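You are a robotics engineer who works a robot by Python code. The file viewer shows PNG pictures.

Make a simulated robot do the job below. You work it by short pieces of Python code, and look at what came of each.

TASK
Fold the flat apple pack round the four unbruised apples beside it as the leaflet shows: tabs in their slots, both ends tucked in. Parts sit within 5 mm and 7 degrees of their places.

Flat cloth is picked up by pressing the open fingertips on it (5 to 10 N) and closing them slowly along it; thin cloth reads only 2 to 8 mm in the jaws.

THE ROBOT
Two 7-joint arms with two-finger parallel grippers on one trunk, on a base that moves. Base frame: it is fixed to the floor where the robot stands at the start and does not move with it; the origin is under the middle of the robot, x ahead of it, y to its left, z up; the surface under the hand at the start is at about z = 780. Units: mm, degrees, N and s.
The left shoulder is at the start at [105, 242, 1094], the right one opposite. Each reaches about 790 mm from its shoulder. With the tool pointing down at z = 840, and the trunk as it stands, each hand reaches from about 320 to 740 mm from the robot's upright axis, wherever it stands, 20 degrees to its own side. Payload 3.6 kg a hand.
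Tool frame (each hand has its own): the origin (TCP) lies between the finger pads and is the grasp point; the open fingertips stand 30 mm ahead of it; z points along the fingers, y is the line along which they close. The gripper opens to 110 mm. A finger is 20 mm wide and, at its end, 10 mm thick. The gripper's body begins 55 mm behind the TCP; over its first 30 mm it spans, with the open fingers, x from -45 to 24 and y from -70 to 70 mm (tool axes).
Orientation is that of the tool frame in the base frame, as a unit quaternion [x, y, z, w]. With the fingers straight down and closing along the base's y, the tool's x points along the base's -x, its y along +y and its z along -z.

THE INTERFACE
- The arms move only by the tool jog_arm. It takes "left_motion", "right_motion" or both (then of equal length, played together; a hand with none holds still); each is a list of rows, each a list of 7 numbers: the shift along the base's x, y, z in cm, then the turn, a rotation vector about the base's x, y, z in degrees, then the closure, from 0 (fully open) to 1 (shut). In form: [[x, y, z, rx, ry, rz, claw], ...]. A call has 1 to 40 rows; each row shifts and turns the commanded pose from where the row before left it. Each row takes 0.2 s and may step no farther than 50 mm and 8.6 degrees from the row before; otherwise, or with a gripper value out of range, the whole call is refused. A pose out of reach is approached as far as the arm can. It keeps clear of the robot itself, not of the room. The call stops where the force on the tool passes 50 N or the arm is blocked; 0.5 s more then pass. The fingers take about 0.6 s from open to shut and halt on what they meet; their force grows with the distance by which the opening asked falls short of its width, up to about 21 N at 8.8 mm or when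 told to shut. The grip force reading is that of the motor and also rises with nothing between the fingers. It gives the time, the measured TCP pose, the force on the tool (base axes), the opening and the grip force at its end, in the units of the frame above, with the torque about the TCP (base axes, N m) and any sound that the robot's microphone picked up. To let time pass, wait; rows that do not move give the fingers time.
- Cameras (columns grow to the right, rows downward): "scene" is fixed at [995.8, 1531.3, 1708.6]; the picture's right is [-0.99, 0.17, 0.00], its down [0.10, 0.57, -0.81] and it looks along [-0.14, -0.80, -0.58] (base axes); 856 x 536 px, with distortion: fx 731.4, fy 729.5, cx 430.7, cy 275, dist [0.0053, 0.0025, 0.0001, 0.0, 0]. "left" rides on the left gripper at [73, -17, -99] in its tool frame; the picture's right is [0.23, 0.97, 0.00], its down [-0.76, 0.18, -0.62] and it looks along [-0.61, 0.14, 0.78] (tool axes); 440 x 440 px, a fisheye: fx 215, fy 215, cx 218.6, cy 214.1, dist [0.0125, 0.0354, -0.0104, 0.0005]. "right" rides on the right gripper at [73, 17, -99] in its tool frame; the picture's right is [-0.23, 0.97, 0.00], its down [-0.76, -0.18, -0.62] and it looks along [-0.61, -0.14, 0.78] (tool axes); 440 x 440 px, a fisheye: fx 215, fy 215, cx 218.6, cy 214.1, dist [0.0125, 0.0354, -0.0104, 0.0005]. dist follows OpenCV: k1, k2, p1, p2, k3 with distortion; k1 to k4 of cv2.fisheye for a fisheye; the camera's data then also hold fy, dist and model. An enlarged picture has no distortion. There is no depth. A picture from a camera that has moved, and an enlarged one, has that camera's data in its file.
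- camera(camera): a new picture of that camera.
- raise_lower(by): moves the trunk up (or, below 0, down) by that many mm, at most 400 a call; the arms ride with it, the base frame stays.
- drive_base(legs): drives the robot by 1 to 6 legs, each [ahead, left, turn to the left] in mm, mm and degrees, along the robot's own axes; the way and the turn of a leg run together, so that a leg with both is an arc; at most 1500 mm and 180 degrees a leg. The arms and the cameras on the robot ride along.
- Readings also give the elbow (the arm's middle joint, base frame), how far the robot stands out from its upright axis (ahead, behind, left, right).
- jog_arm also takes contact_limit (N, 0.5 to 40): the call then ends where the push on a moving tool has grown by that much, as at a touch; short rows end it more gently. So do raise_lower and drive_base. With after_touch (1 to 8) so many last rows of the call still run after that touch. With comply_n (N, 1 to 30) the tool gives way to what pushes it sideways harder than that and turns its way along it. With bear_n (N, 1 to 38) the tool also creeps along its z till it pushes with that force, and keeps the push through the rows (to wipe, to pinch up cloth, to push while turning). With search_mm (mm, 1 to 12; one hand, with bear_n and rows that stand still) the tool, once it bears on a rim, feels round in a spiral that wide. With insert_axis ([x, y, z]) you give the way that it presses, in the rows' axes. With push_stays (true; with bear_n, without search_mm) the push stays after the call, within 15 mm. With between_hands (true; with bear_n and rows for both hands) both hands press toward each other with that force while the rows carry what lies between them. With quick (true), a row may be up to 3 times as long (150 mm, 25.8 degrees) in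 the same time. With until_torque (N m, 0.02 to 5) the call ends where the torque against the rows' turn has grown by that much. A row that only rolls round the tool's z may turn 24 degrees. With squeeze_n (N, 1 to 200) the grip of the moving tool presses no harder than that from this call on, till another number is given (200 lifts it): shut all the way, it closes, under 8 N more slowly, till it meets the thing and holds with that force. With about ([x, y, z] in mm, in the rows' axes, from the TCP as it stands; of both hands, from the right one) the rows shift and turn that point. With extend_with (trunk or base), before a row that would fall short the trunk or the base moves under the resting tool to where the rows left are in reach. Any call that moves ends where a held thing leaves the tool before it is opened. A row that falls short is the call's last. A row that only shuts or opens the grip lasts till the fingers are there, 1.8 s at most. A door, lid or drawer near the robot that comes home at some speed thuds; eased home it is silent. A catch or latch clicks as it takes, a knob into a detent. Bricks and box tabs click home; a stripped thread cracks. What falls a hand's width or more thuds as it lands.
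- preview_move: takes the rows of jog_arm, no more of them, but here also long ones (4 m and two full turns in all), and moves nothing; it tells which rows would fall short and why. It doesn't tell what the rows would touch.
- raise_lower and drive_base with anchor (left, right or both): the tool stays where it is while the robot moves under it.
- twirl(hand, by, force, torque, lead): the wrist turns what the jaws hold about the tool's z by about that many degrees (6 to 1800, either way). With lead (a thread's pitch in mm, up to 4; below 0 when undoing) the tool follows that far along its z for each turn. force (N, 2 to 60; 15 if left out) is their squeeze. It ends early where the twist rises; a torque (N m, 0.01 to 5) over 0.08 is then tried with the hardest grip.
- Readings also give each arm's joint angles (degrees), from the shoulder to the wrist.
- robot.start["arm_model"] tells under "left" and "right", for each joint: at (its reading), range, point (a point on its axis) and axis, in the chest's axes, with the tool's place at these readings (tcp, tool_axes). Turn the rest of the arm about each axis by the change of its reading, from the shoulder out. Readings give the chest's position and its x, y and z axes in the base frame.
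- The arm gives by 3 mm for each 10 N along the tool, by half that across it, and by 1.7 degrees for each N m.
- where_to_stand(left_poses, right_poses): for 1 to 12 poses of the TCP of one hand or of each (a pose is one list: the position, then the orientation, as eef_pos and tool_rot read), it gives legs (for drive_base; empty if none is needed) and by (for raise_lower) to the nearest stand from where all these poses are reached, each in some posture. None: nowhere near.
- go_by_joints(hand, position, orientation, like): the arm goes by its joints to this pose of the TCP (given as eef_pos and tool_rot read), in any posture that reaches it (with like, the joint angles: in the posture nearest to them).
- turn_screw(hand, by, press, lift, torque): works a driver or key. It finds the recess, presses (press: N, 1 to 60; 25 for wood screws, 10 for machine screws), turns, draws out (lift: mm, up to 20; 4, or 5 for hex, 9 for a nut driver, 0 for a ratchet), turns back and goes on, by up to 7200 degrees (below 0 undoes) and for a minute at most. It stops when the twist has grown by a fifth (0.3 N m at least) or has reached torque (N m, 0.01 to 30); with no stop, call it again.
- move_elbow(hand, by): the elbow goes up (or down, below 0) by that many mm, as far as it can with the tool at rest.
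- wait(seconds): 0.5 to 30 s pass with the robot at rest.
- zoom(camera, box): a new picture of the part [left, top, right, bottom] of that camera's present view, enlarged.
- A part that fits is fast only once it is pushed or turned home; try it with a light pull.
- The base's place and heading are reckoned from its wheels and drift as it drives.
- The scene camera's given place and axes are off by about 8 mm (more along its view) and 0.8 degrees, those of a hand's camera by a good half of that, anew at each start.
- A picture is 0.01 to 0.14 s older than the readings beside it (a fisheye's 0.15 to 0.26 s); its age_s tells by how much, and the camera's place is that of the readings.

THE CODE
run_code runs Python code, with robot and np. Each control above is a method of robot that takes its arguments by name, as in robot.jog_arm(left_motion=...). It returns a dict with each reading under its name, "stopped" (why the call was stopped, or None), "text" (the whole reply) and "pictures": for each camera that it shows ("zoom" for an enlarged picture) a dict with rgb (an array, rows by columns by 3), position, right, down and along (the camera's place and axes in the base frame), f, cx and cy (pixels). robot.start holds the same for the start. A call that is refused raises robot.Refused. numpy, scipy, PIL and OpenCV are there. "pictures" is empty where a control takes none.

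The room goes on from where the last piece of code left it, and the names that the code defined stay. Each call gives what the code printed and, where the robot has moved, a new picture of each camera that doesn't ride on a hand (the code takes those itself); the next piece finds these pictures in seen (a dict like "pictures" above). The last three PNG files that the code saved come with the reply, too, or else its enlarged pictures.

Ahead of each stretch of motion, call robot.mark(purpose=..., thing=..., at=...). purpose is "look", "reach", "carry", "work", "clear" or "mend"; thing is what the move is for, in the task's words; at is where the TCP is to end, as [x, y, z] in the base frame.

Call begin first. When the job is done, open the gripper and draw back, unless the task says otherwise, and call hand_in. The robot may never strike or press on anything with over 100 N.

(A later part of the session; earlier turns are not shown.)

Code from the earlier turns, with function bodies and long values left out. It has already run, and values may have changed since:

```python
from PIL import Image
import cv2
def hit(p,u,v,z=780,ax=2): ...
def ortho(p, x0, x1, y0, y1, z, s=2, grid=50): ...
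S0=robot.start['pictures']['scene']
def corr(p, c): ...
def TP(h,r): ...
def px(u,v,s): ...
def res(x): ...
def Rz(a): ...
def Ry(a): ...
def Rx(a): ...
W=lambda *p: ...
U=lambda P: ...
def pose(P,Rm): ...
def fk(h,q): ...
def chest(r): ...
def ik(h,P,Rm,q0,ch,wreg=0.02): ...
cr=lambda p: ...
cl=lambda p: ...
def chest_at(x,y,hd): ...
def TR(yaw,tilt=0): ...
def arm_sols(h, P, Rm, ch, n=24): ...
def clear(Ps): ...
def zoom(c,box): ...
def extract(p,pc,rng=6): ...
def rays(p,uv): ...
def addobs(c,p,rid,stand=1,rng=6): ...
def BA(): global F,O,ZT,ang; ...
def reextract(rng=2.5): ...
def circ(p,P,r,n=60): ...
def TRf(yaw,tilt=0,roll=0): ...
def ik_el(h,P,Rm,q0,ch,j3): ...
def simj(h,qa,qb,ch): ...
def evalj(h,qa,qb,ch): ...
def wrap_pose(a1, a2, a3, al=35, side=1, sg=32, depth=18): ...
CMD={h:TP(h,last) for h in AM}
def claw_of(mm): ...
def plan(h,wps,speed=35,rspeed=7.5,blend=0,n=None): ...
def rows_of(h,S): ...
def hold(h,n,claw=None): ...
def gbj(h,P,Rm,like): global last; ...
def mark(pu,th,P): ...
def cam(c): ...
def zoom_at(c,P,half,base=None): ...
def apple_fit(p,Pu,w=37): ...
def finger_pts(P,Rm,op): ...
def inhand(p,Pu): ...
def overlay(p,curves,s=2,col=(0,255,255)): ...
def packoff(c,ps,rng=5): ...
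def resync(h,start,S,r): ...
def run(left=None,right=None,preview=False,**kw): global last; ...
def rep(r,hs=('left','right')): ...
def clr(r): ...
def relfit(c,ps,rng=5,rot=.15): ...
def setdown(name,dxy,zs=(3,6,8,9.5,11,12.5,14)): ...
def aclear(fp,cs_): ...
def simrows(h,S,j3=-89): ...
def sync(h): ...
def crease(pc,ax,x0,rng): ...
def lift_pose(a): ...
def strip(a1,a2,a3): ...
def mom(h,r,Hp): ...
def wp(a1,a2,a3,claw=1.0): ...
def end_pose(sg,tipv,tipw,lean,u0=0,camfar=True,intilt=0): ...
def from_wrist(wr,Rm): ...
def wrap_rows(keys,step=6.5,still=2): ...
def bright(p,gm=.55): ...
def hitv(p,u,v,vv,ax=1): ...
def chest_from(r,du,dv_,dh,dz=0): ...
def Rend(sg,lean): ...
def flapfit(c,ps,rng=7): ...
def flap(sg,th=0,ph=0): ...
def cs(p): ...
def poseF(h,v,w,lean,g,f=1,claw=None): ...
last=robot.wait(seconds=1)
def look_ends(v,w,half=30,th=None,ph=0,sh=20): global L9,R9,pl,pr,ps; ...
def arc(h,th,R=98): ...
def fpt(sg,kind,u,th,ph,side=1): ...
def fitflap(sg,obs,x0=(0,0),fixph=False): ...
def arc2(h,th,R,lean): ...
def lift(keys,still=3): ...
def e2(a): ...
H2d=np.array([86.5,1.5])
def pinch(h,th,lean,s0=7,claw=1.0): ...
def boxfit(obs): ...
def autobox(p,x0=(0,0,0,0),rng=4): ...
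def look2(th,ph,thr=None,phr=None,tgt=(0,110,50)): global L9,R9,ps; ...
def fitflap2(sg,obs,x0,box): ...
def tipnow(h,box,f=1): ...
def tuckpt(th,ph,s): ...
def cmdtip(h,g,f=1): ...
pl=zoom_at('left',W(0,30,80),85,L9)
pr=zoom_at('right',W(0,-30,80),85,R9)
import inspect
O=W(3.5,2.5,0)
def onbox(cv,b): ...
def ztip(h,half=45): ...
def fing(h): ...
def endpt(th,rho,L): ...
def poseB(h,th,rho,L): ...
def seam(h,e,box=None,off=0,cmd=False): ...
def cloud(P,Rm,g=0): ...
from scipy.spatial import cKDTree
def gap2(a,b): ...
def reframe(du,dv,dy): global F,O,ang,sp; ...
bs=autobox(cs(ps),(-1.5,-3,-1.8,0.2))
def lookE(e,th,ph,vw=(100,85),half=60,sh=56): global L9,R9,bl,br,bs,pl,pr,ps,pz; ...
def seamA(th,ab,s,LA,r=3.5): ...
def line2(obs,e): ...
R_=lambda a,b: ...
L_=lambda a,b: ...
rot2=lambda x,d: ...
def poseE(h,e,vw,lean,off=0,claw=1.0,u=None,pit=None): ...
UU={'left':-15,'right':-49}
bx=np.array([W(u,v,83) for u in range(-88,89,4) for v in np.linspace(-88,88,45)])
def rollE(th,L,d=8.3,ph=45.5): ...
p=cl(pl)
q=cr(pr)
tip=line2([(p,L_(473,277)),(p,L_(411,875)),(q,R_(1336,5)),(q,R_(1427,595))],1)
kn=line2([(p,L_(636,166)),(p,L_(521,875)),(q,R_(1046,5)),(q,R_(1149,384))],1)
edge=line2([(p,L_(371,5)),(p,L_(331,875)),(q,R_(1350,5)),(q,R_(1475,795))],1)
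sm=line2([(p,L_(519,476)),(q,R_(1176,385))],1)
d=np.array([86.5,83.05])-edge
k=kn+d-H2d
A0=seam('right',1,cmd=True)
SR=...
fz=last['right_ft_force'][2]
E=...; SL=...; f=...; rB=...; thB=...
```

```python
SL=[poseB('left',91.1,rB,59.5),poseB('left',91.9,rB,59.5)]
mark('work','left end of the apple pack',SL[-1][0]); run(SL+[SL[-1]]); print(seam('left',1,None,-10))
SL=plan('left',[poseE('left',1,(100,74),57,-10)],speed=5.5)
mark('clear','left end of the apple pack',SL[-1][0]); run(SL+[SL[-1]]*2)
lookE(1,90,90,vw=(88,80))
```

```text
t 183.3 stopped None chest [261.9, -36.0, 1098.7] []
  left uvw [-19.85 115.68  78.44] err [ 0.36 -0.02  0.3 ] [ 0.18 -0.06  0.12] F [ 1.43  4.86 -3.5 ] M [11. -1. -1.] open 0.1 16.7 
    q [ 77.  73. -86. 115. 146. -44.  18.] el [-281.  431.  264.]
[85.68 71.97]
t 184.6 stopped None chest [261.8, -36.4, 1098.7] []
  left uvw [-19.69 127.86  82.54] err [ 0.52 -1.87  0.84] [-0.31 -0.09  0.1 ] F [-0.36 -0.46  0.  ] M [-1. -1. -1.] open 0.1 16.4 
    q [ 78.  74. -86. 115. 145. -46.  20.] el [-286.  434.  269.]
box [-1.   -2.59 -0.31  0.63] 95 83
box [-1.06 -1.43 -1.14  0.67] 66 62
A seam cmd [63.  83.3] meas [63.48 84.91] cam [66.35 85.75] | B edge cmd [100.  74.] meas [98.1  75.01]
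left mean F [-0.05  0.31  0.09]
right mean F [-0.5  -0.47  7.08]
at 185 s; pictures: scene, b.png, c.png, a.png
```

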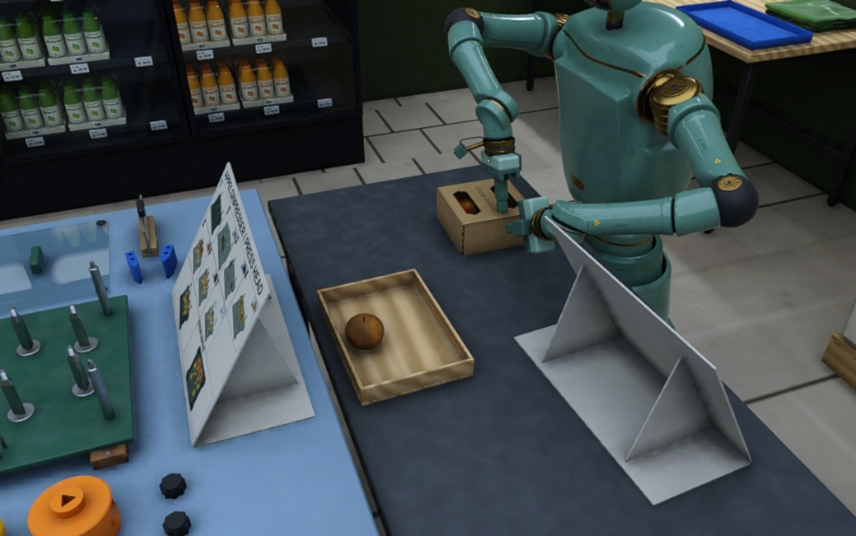

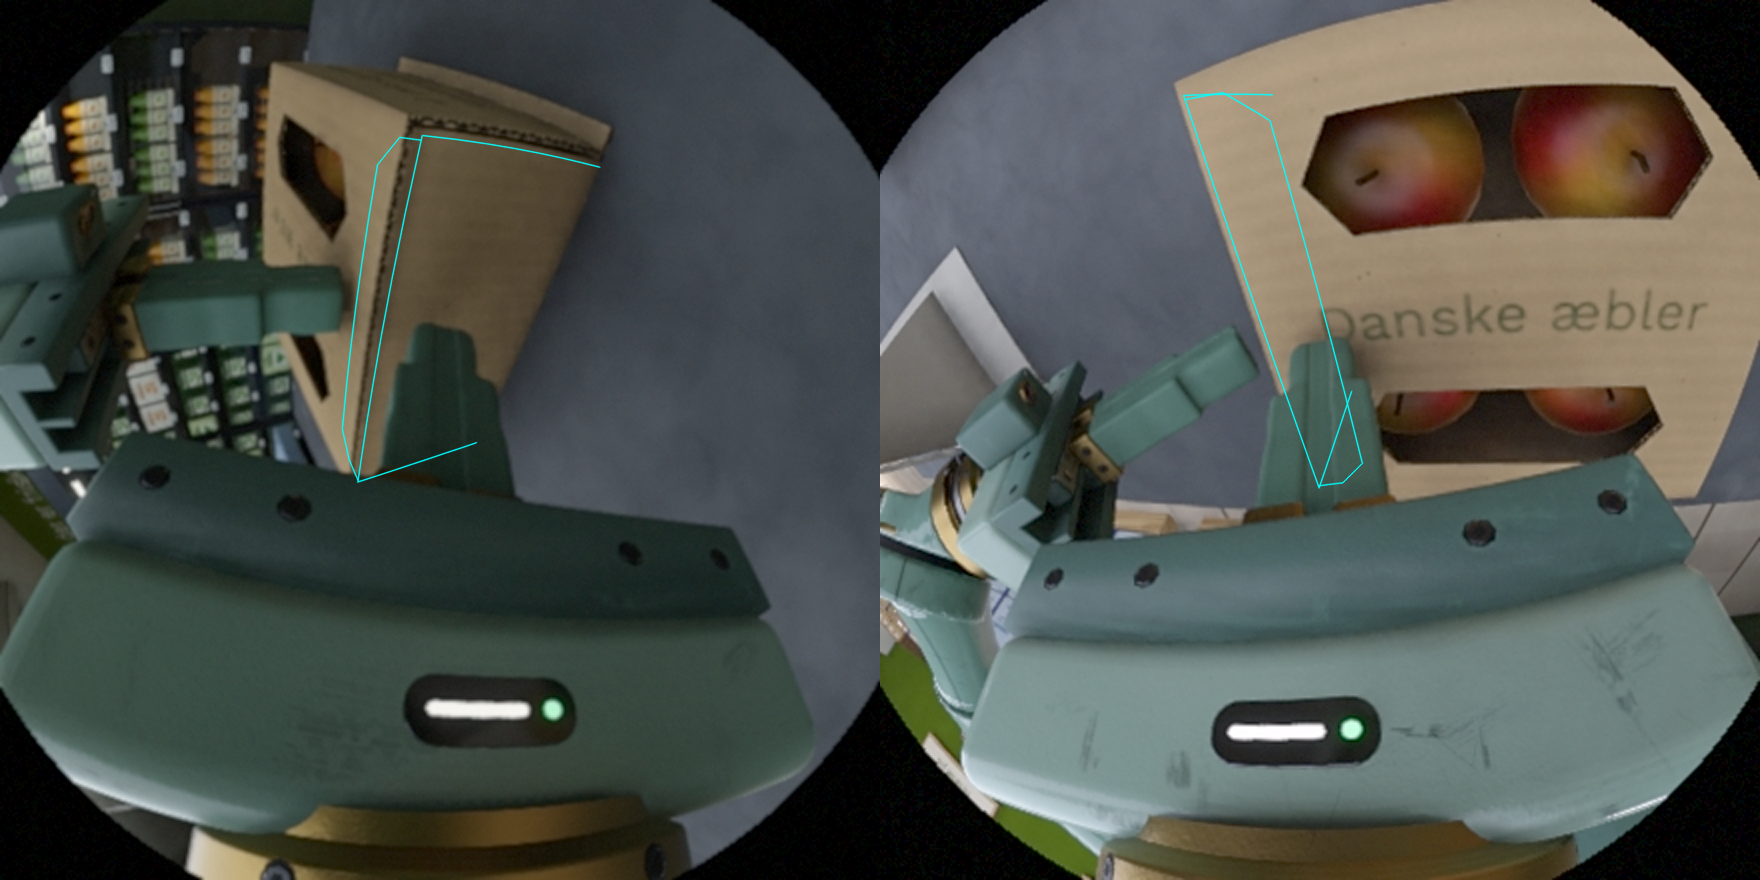

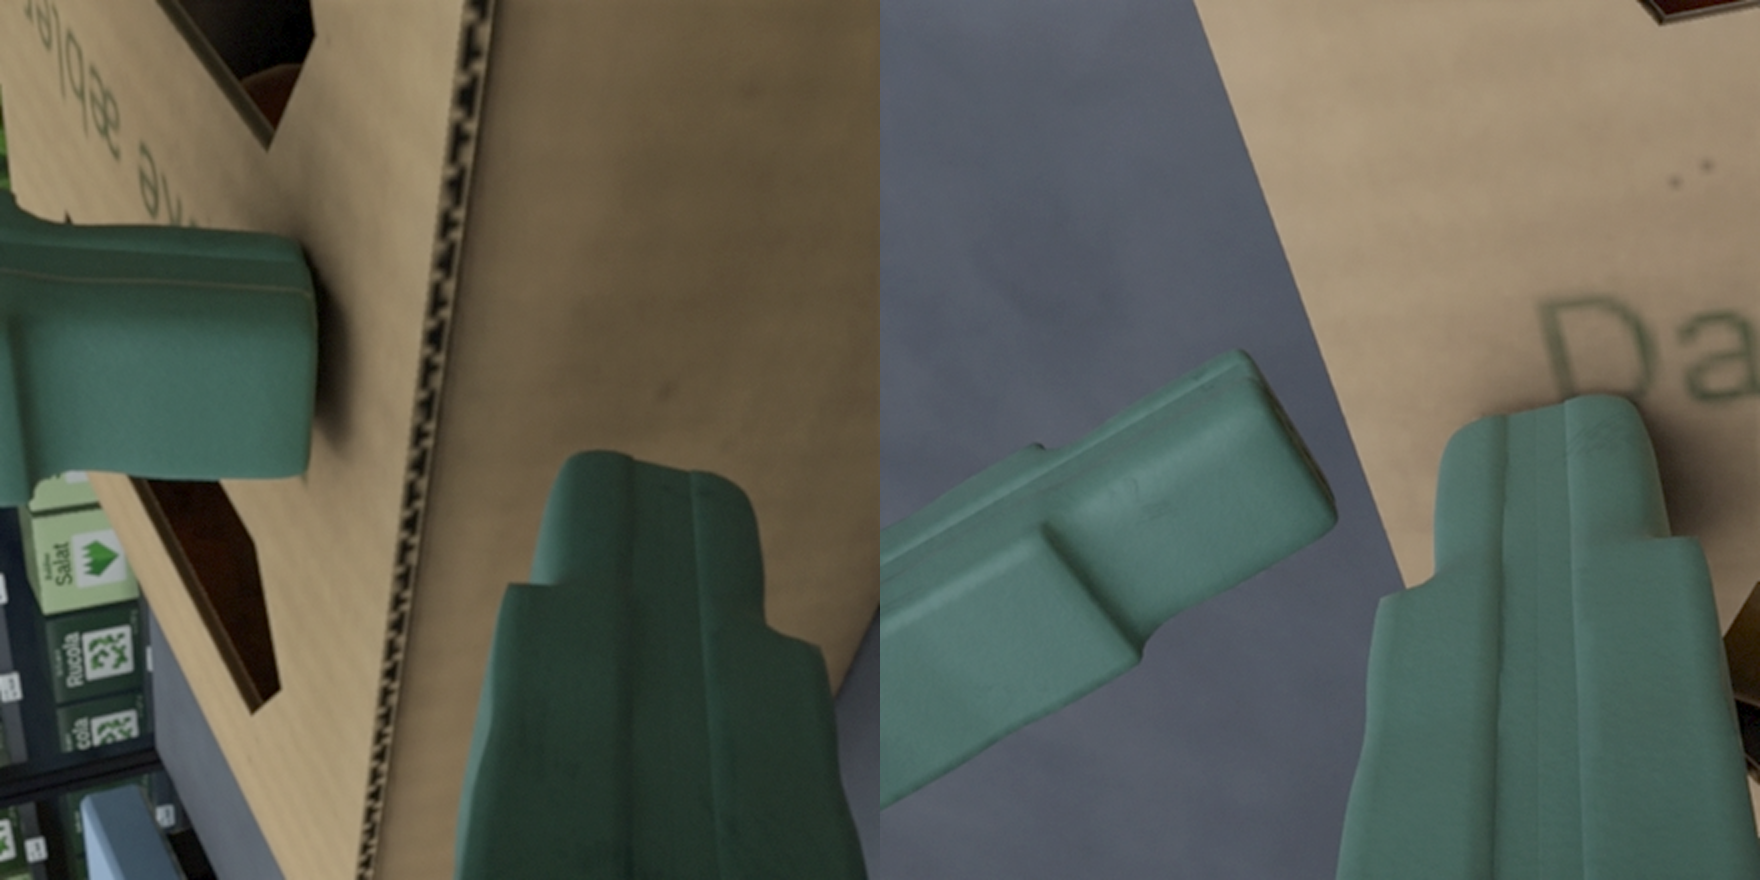

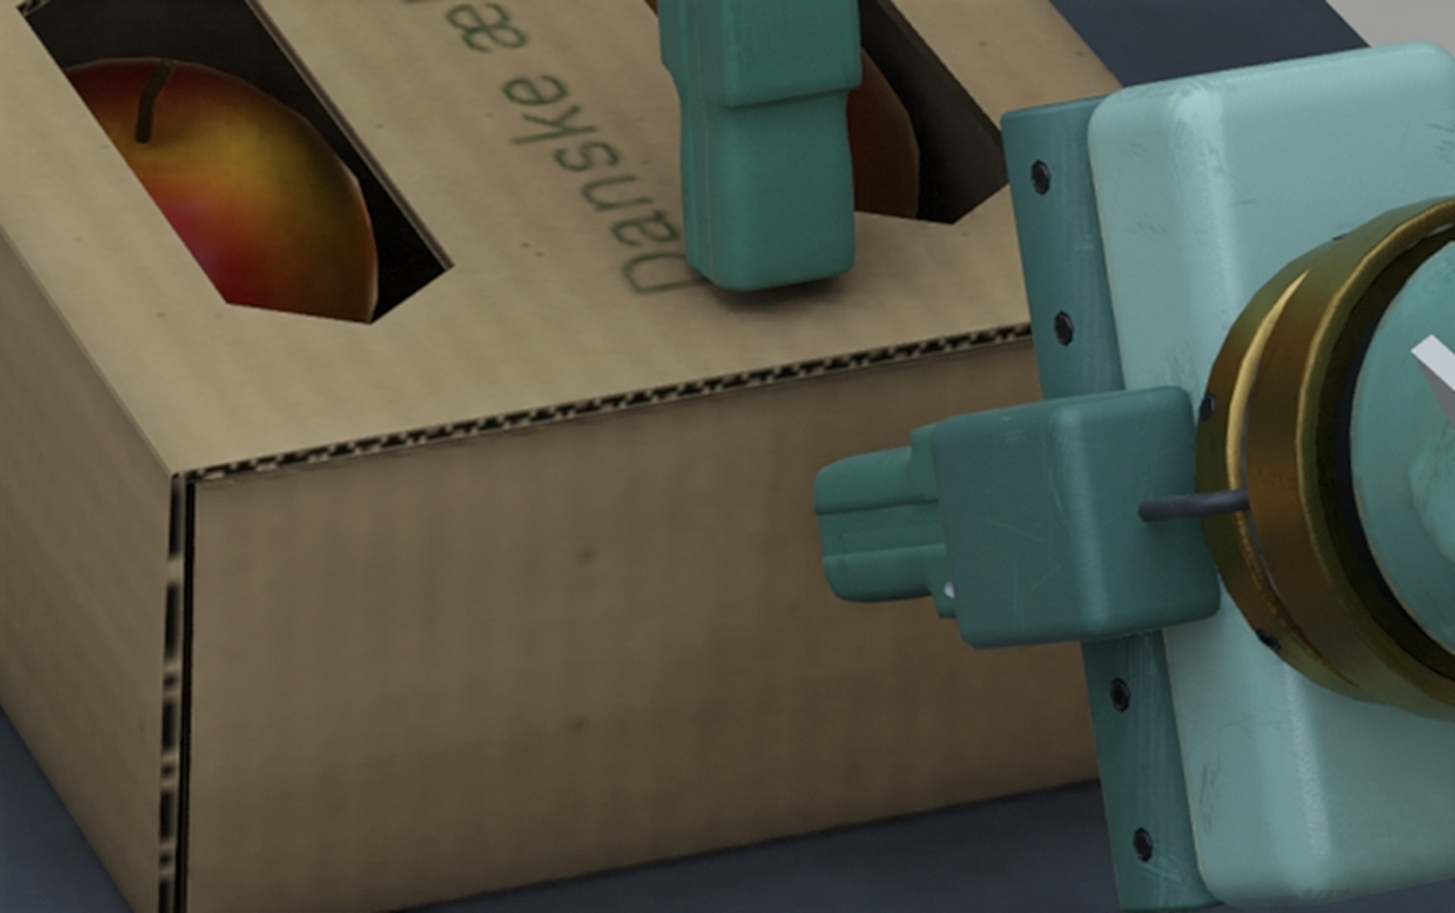

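```python
SR=plan('right',[poseE('right',1,(60,98),-15),poseE('right',1,(10,135),-16,claw=.7,u=-30),poseE('right',-1,(125,185),18,claw=0,u=-70)],speed=[11,28,32],blend=.6)
SL=plan('left',[poseE('left',1,(112,92),52,u=-20),poseE('left',1,(122,135),36,claw=.7,u=-45,pit=7),poseE('left',1,(125,185),18,claw=0,u=-70,pit=4)],speed=[11,18,22],rspeed=6,blend=.6,n=len(SR))
def gap3(a,b):
    A=np.vstack(cloud(a[0],a[1],110*(1-a[2]))); B=np.vstack(cloud(b[0],b[1],110*(1-b[2]))); return int(cKDTree(A).query(B)[0].min()),int(cKDTree(A).query(bx)[0].min()),int(cKDTree(B).query(bx)[0].min())
G=[gap3(a,b) for a,b in zip(SL,SR)]; C=simrows('left',SL,-86)[0]; print(G,C)
t=run(SL,SR,preview=True)
if 'every row' in t and min(C)>70 and min(g[0] for g in G)>20:
    mark('clear','apple pack',SR[-1][0]); run(SL+[SL[-1]]*2,SR+[SR[-1]]*2)
    L9=cam('left'); R9=cam('right'); pl=zoom_at('left',W(-10,0,45),95,L9); pr=zoom_at('right',W(0,-10,50),95,R9); ps=zoom_at('scene',W(0,0,45),48,S0)
    bl=autobox(cl(pl),(3,-3,0,.6)); br=autobox(cr(pr),(-1,-1,-1,.6)); bs=autobox(cs(ps),bs)
    Image.fromarray(np.hstack([overlay(bright(cl(pl),.7),[],2),overlay(bright(cr(pr),.7),[],2)])).save('b.png')
    Image.fromarray(overlay(bright(cs(ps),.8),[],1.7)).save('a.png')
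```

```text
[(29, 12, 2), (36, 13, 13), (51, 20, 25), (64, 30, 38), (78, 42, 48), (94, 55, 56), (105, 69, 64), (113, 84, 81), (120, 99, 98), (124, 107, 107)] [94, 101, 108, 124, 145, 165, 189, 212, 231, 239]
10 rows: every row is in reach
t 187.7 stopped None chest [262.0, -36.3, 1099.2] []
  left uvw [-71.49 133.51 212.74] err [ 0.6  -0.24 -0.72] [-0.16 -0.15  0.2 ] F [ 0.76 -0.4   0.6 ] M [-2.  2. -1.] open 110.0 0.1 
    q [116.  69. -86. 133. 138. -96.  90.] el [-252.  426.  347.]
  right uvw [ -69.79 -133.29  211.84] err [ 0.21 -0.32 -1.39] [-0.01  0.15 -0.22] F [ 0.19  0.68 -0.4 ] M [ 3.  1. -3.] open 110.1 0.1 
    q [ 137.   33. -108.  129.  130.  -66.  -68.] el [ -81. -474.  462.]
box [ 1.85 -2.86 -2.06  0.54] 103 96
box [-1.93  0.09 -2.57  0.49] 114 95
box [-1.22 -3.06 -0.61  0.58] 114 96
at 188 s; pictures: scene, b.png, a.png
```

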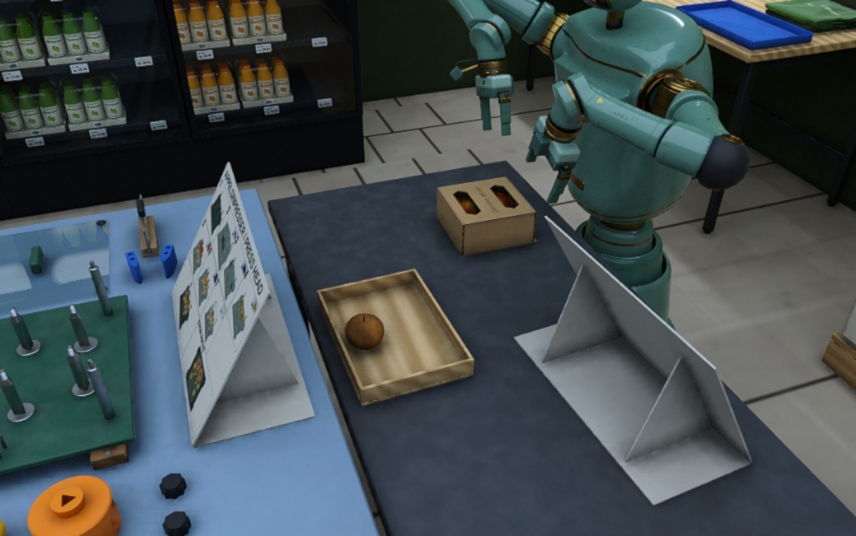

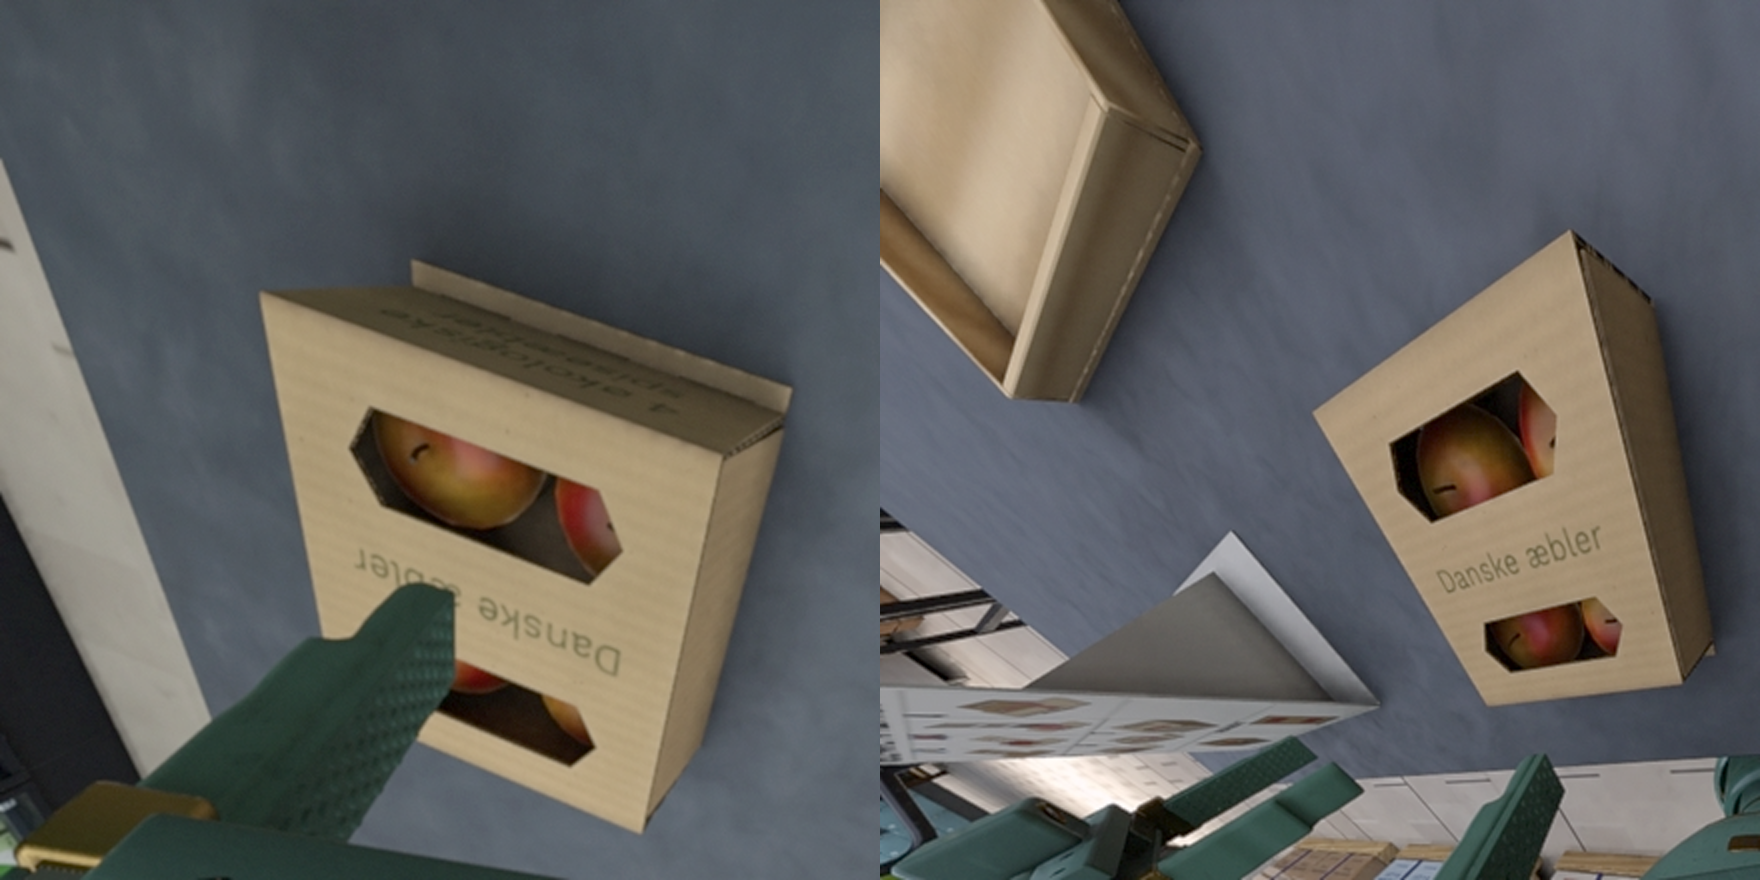

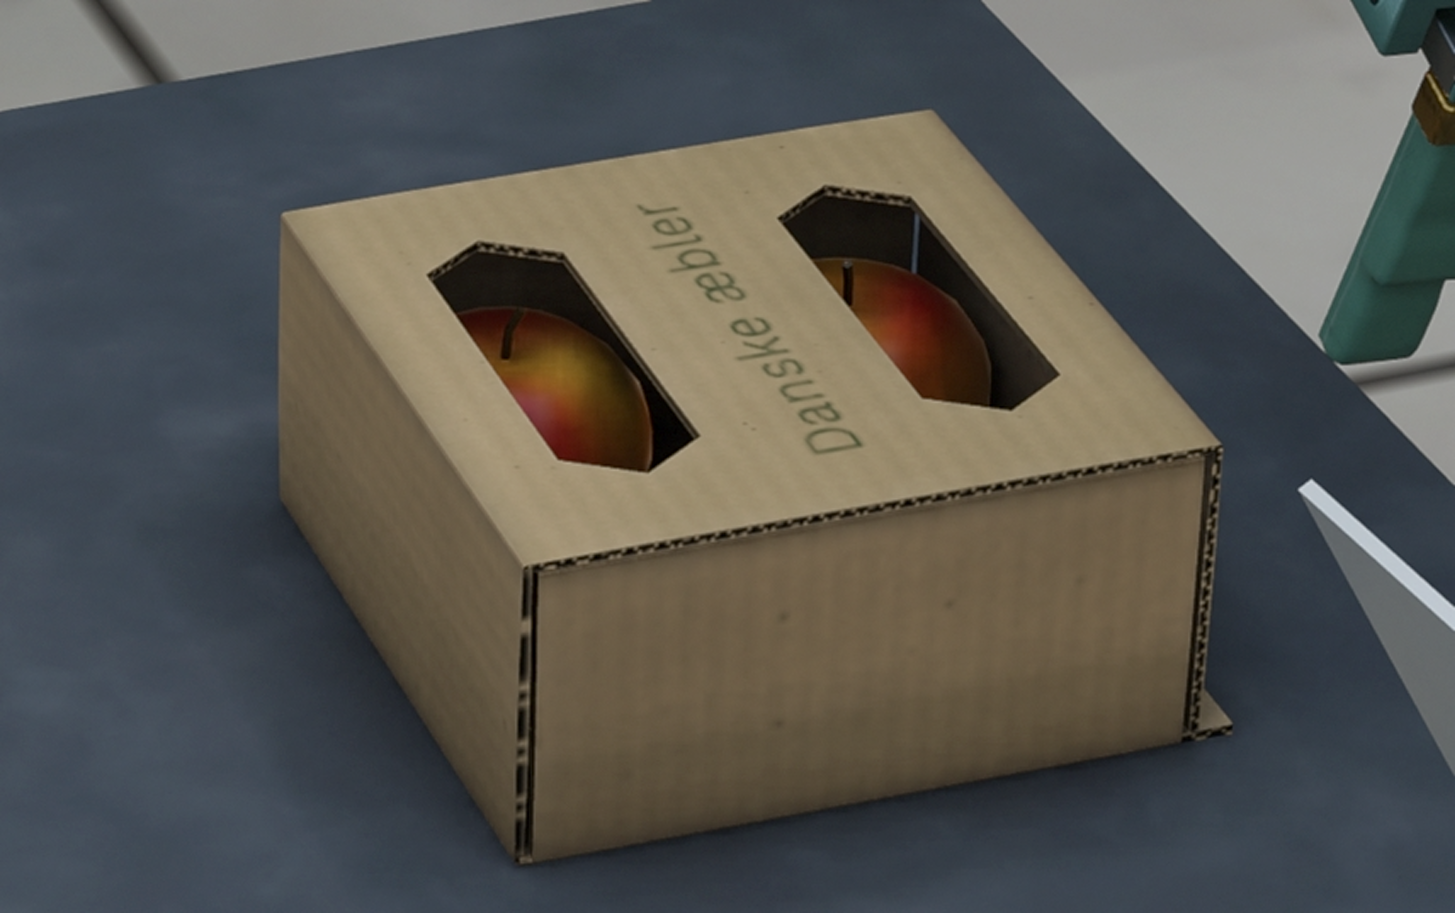

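```python
zr0=zoom_at('right',W(0,-88,45),55,R9); zs0=ps
r=robot.wait(seconds=4); print([l for l in r['text'].split('\n') if 'sound' in l or 'heard' in l or 'time_s' in l])
zr=zoom_at('right',W(0,-88,45),55,R9); zl=zoom_at('left',W(-88,10,20),52,L9); ps=zoom_at('scene',W(0,0,45),48,S0)
g=lambda p:cv2.GaussianBlur(p['rgb'].astype(np.float32).mean(2),(0,0),1.2)
for a,b in((zr0,zr),(zs0,ps)):
    A,B=g(a),g(b); B*=A.mean()/B.mean(); print('max change',abs(A-B).max(),(abs(A-B)>15).sum())
outer=lambda e:[[[83.4,e*88,1.5],[83.4,e*88,79],[-83.4,e*88,79],[-83.4,e*88,1.5]]]
front=[[[-88,86.5,83],[-88,86.5,3]],[[-88,-86.5,83],[-88,-86.5,3]]]
Image.fromarray(np.hstack([overlay(bright(cl(zl),.6),onbox(front,bl),2),overlay(bright(cr(zr),.6),onbox(outer(-1),br),2)])).save('b.png')
st=robot.start['pictures']['scene']; Sn=cam('scene')
Image.fromarray(cv2.resize((st['rgb']//2+Sn['rgb']//2),None,fx=2,fy=2,interpolation=cv2.INTER_CUBIC)).save('a.png')
inbox=lambda P,b:Rz(-b[3])@(U(P)-b[:3])
for nm,p,uv,b in (('near right',cl(pl),L_(428,446),bl),('near left',cl(pl),L_(608,525),bl),('far left',cr(pr),R_(1456,488),br),('far right',cr(pr),R_(1555,438),br),('near left',cr(pr),R_(1521,635),br),('near right',cr(pr),R_(1617,619),br),('far right',cs(ps),px(505,357,1.7),bs)):
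    print(nm,inbox(hit(p,*uv,O[2]+63+b[2]),b))
```

```text
['time_s: 191.7']
max change 12.423183 0
max change 17.86052 4
near right [-49.55 -37.59  63.  ]
near left [-44.96  42.23  63.  ]
far left [41.   34.37 63.  ]
far right [ 43.17 -41.85  63.  ]
near left [-44.5   38.47  63.  ]
near right [-46.64 -43.94  63.  ]
far right [ 46.84 -34.83  63.  ]
at 192 s; pictures: scene, b.png, a.png
```

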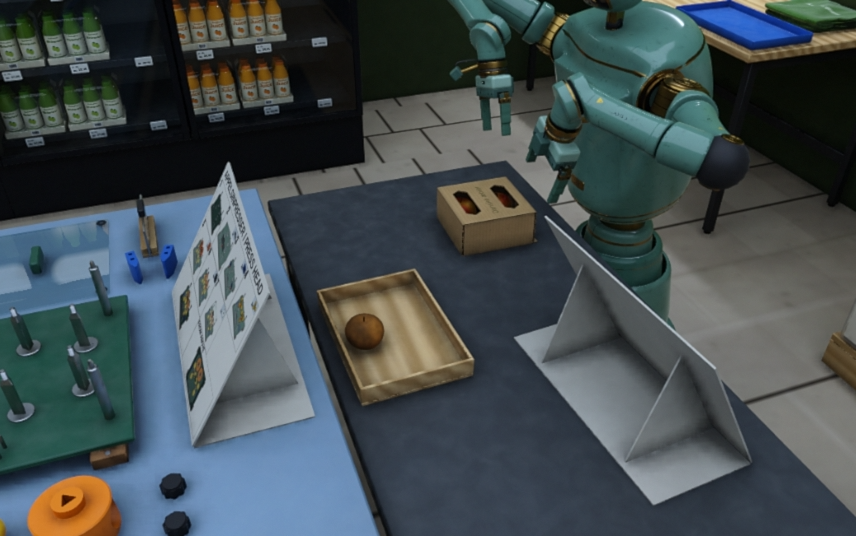

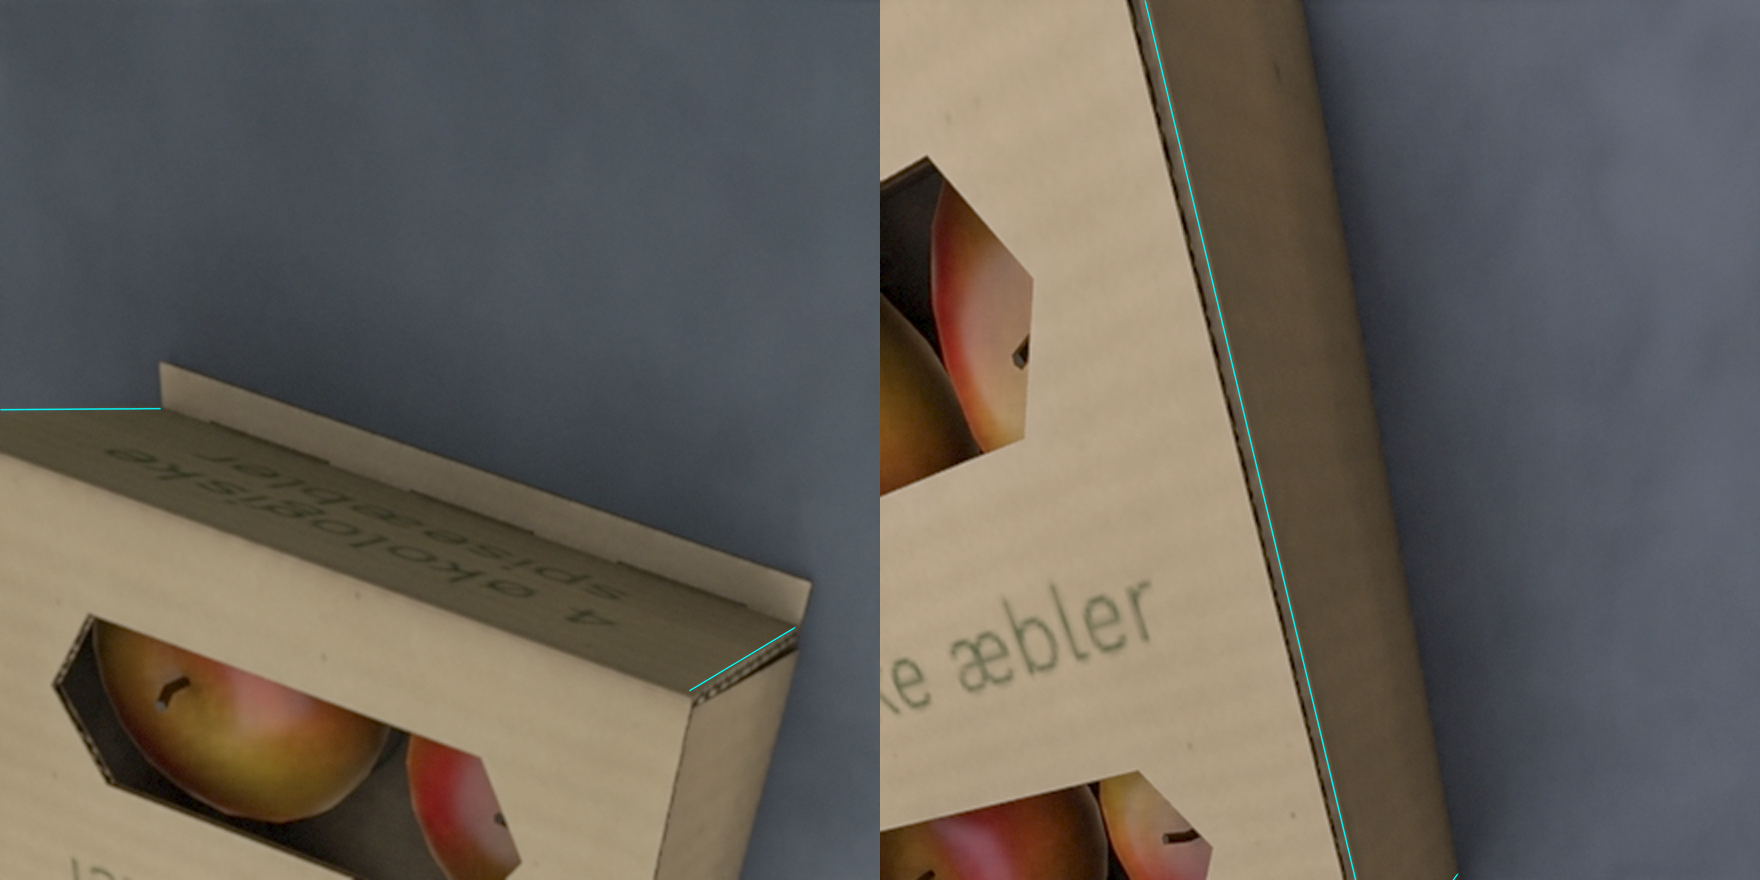

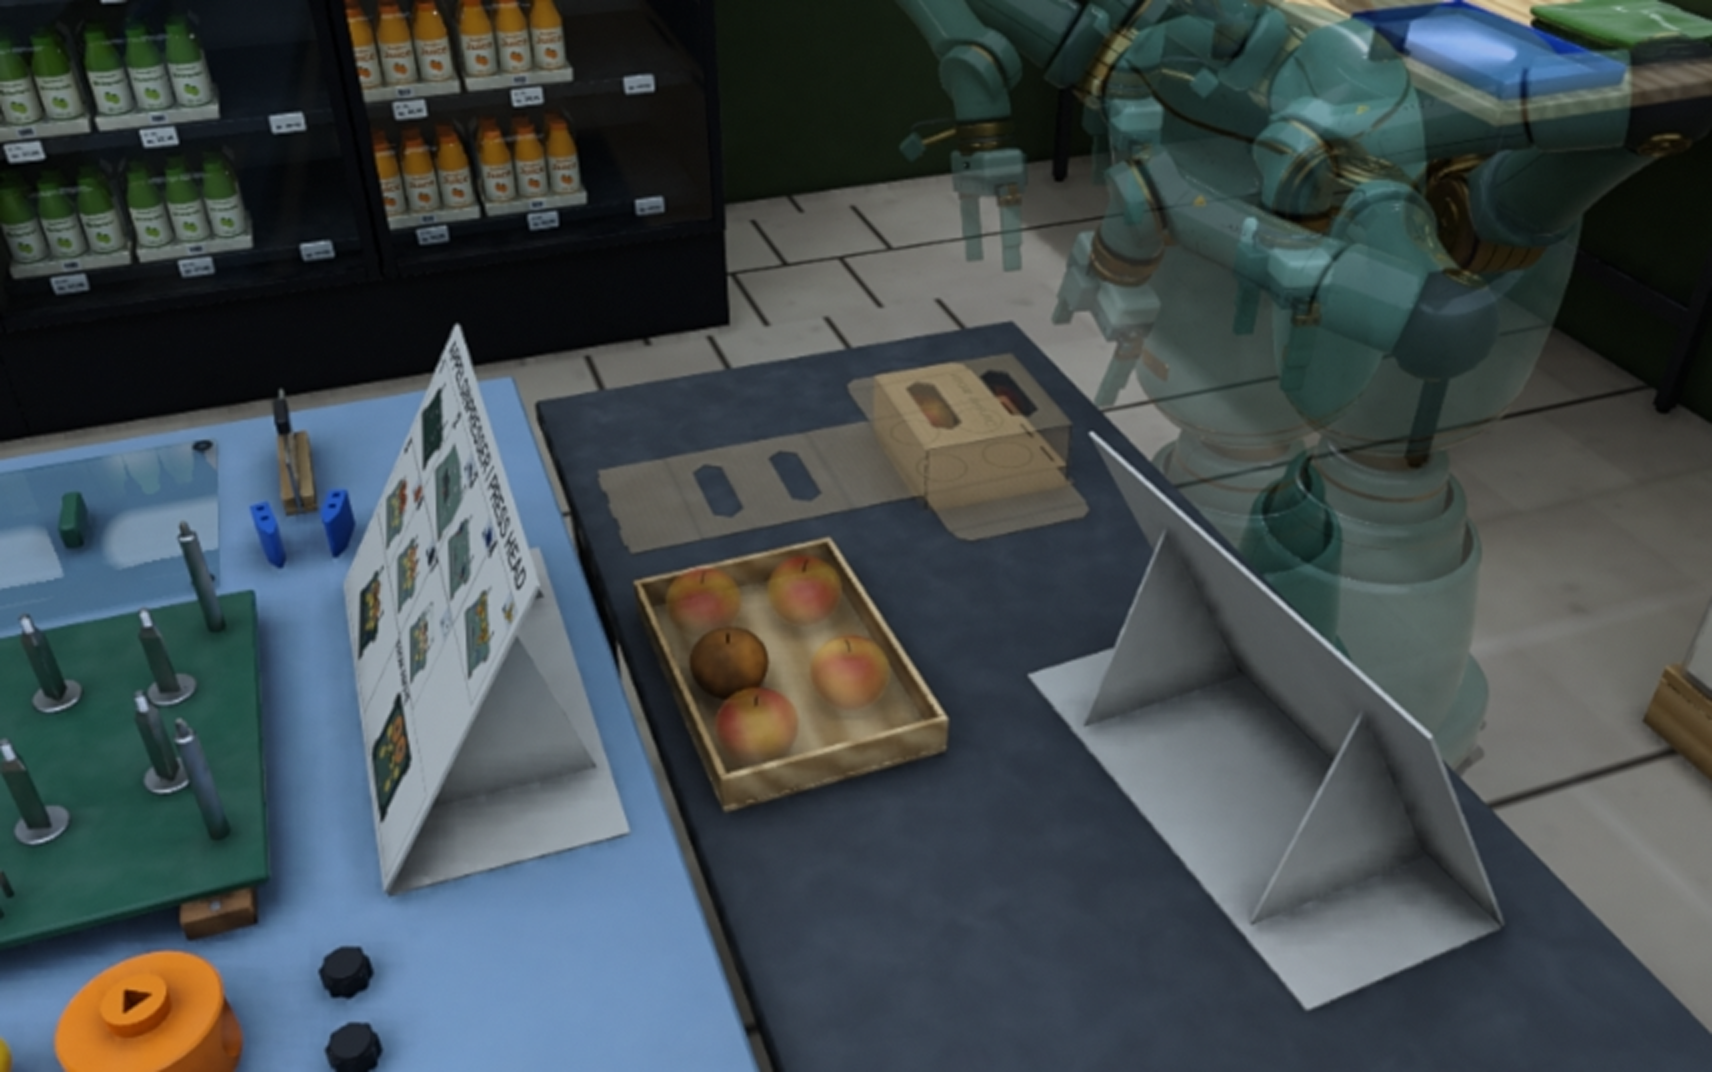

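```python
import types
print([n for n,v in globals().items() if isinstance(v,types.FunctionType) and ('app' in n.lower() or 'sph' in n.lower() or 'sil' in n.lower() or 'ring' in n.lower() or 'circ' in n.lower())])
def outline(p,c,b,a=36.2,h=34):
    c=Rz(b[3])@np.array(c,float)+b[:3]; S=np.array([a,a,h]); o=(U(p['position'])-c)/S; D=np.linalg.norm(o); n=o/D
    e1=np.cross(n,[1,0,0]); e1/=np.linalg.norm(e1); e_2=np.cross(n,e1); t=np.linspace(0,2*np.pi,60)[:,None]
    return c+(n/D+np.sqrt(1-1/D**2)*(np.cos(t)*e1+np.sin(t)*e_2))*S
C4=[(su*41.9,sv*41.9,35) for su in(-1,1) for sv in(-1,1)]
z1=cl(zoom_at('left',W(-46,0,83),36,L9)); z2=cr(zoom_at('right',W(0,0,83),55,R9)); z3=cs(zoom_at('scene',W(0,0,83),22,S0))
b1=autobox(z1,bl); b2=autobox(z2,br); b3=autobox(z3,bs)
Image.fromarray(np.hstack([overlay(bright(z1,.5),[outline(z1,c,b1) for c in C4],2),overlay(bright(z2,.5),[outline(z2,c,b2) for c in C4],2)])).save('b.png')
Image.fromarray(overlay(bright(z3,.55),[outline(z3,c,b3) for c in C4],1.7)).save('a.png')
```

```text
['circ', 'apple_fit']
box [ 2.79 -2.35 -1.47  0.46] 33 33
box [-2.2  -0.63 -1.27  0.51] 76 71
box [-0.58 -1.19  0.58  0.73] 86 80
at 192 s; pictures: b.png, a.png
```

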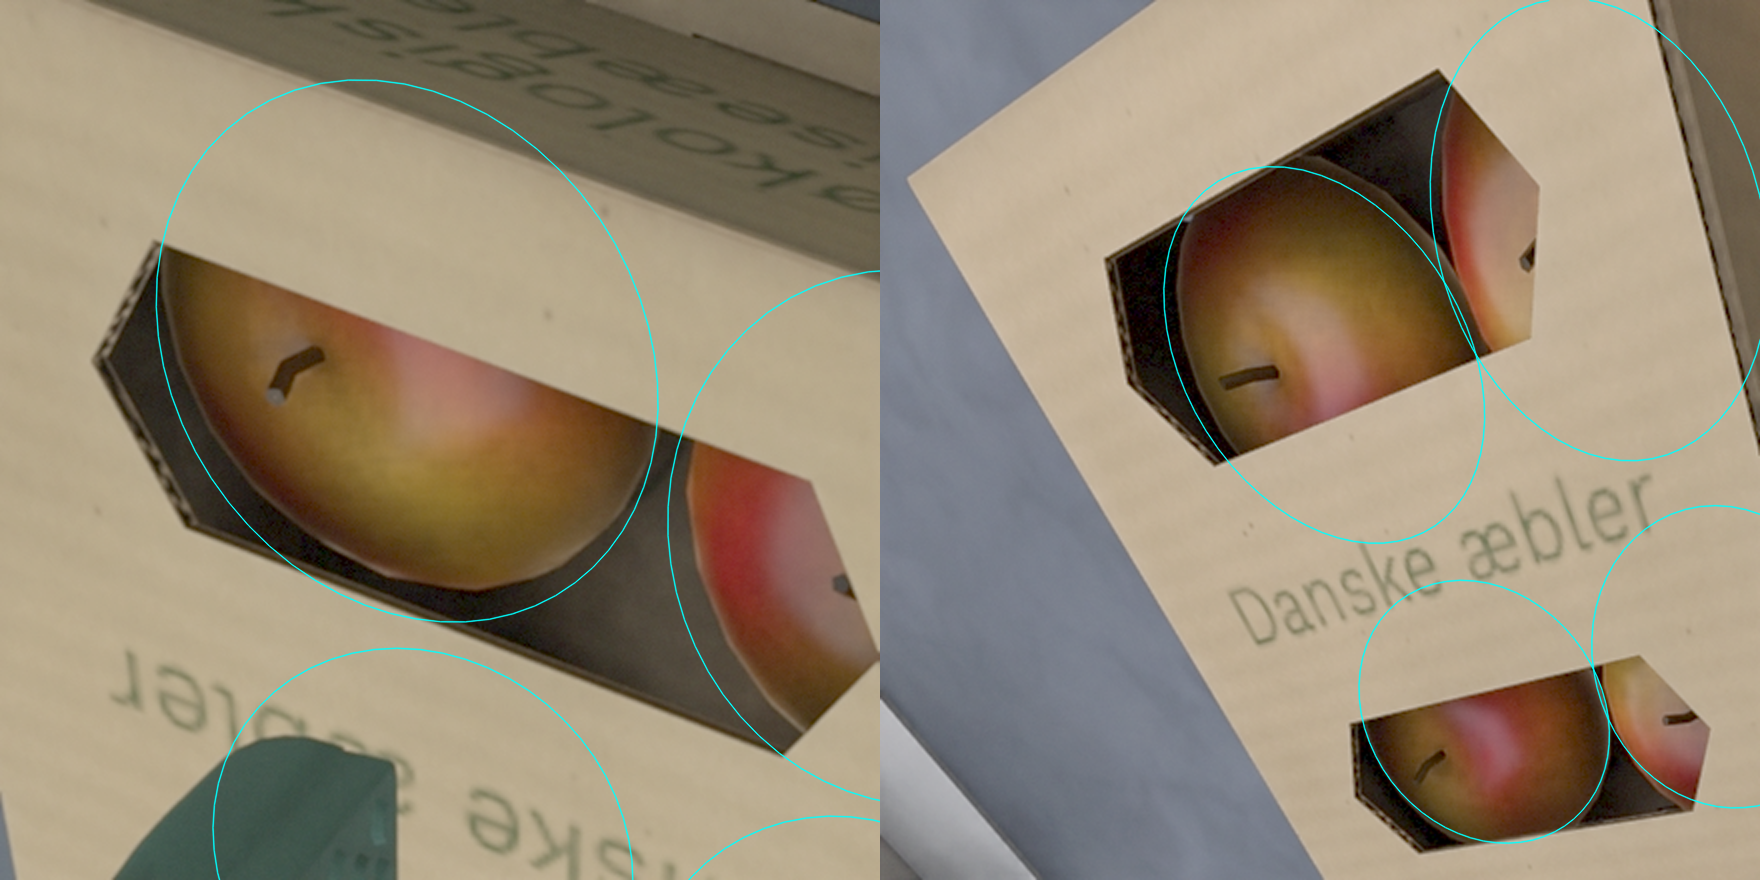

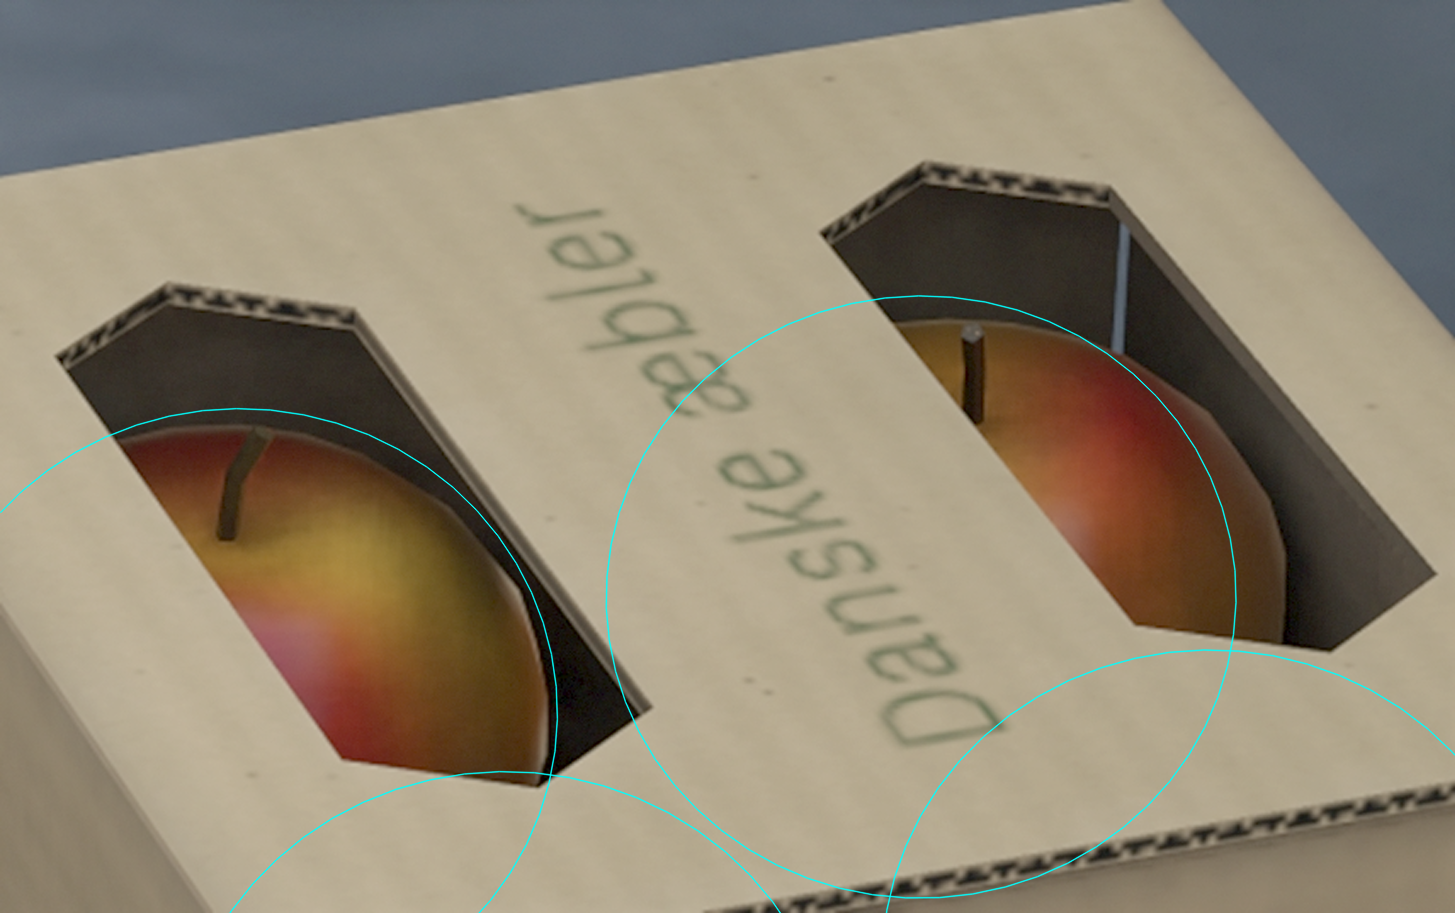

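```python
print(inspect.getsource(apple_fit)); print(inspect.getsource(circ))
pics={}
for n,v in list(globals().items()):
    if isinstance(v,dict) and 'rgb' in v and not any(v['rgb'] is w['rgb'] for w in pics.values()): pics[n]=v
print([(n,v['rgb'].shape[1],round(v['f'])) for n,v in pics.items()])
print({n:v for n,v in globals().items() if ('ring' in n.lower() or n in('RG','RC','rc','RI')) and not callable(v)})
th_=[]
for n,v in pics.items():
    im=cv2.resize(v['rgb'],(220,160),interpolation=cv2.INTER_AREA).copy(); cv2.putText(im,n,(4,18),0,.65,(255,255,0),2); th_.append(im)
while len(th_)%8: th_.append(np.zeros_like(th_[0]))
Image.fromarray(np.vstack([np.hstack(th_[i:i+8]) for i in range(0,len(th_),8)])).save('a.png')
```

```text
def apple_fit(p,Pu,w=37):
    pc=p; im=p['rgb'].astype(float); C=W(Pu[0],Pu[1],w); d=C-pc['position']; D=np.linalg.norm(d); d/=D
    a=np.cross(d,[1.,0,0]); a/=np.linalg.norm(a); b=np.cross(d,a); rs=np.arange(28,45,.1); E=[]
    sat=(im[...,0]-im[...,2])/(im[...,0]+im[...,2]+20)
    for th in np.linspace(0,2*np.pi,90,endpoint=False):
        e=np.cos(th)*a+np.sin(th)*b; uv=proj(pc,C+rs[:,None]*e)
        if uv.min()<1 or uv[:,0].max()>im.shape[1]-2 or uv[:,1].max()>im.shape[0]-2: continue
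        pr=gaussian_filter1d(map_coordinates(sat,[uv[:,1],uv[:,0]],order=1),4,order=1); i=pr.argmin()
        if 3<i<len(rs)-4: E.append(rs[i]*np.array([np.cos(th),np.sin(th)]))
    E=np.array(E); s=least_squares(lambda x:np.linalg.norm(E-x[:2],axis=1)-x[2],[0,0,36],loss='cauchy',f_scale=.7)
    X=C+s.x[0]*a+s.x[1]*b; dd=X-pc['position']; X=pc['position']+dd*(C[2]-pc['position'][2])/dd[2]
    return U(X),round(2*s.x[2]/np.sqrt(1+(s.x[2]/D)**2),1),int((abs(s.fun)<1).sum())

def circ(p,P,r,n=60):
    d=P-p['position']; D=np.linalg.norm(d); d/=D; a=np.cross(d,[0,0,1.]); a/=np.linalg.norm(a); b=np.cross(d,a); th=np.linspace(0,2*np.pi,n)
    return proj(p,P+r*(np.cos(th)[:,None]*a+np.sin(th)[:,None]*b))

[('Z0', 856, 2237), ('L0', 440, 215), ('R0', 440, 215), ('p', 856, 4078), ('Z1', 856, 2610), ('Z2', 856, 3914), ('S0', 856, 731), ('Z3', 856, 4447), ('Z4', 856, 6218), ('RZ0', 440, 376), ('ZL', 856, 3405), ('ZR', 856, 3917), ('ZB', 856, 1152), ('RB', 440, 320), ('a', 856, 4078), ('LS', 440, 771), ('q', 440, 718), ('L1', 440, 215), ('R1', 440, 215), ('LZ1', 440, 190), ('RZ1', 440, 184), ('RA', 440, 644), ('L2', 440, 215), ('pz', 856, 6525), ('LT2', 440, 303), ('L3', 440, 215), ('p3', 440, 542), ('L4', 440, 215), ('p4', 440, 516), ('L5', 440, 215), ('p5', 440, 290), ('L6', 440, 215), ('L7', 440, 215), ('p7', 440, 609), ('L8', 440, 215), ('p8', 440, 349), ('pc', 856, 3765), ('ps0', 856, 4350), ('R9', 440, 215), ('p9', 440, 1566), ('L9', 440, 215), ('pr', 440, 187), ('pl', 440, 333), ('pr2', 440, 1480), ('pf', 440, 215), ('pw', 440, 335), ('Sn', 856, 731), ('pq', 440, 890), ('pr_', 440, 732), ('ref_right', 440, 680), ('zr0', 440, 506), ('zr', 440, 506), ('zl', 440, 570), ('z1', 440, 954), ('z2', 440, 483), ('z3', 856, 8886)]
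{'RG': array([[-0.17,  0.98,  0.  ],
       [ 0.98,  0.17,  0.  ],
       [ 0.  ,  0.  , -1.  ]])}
at 192 s; pictures: a.png
```

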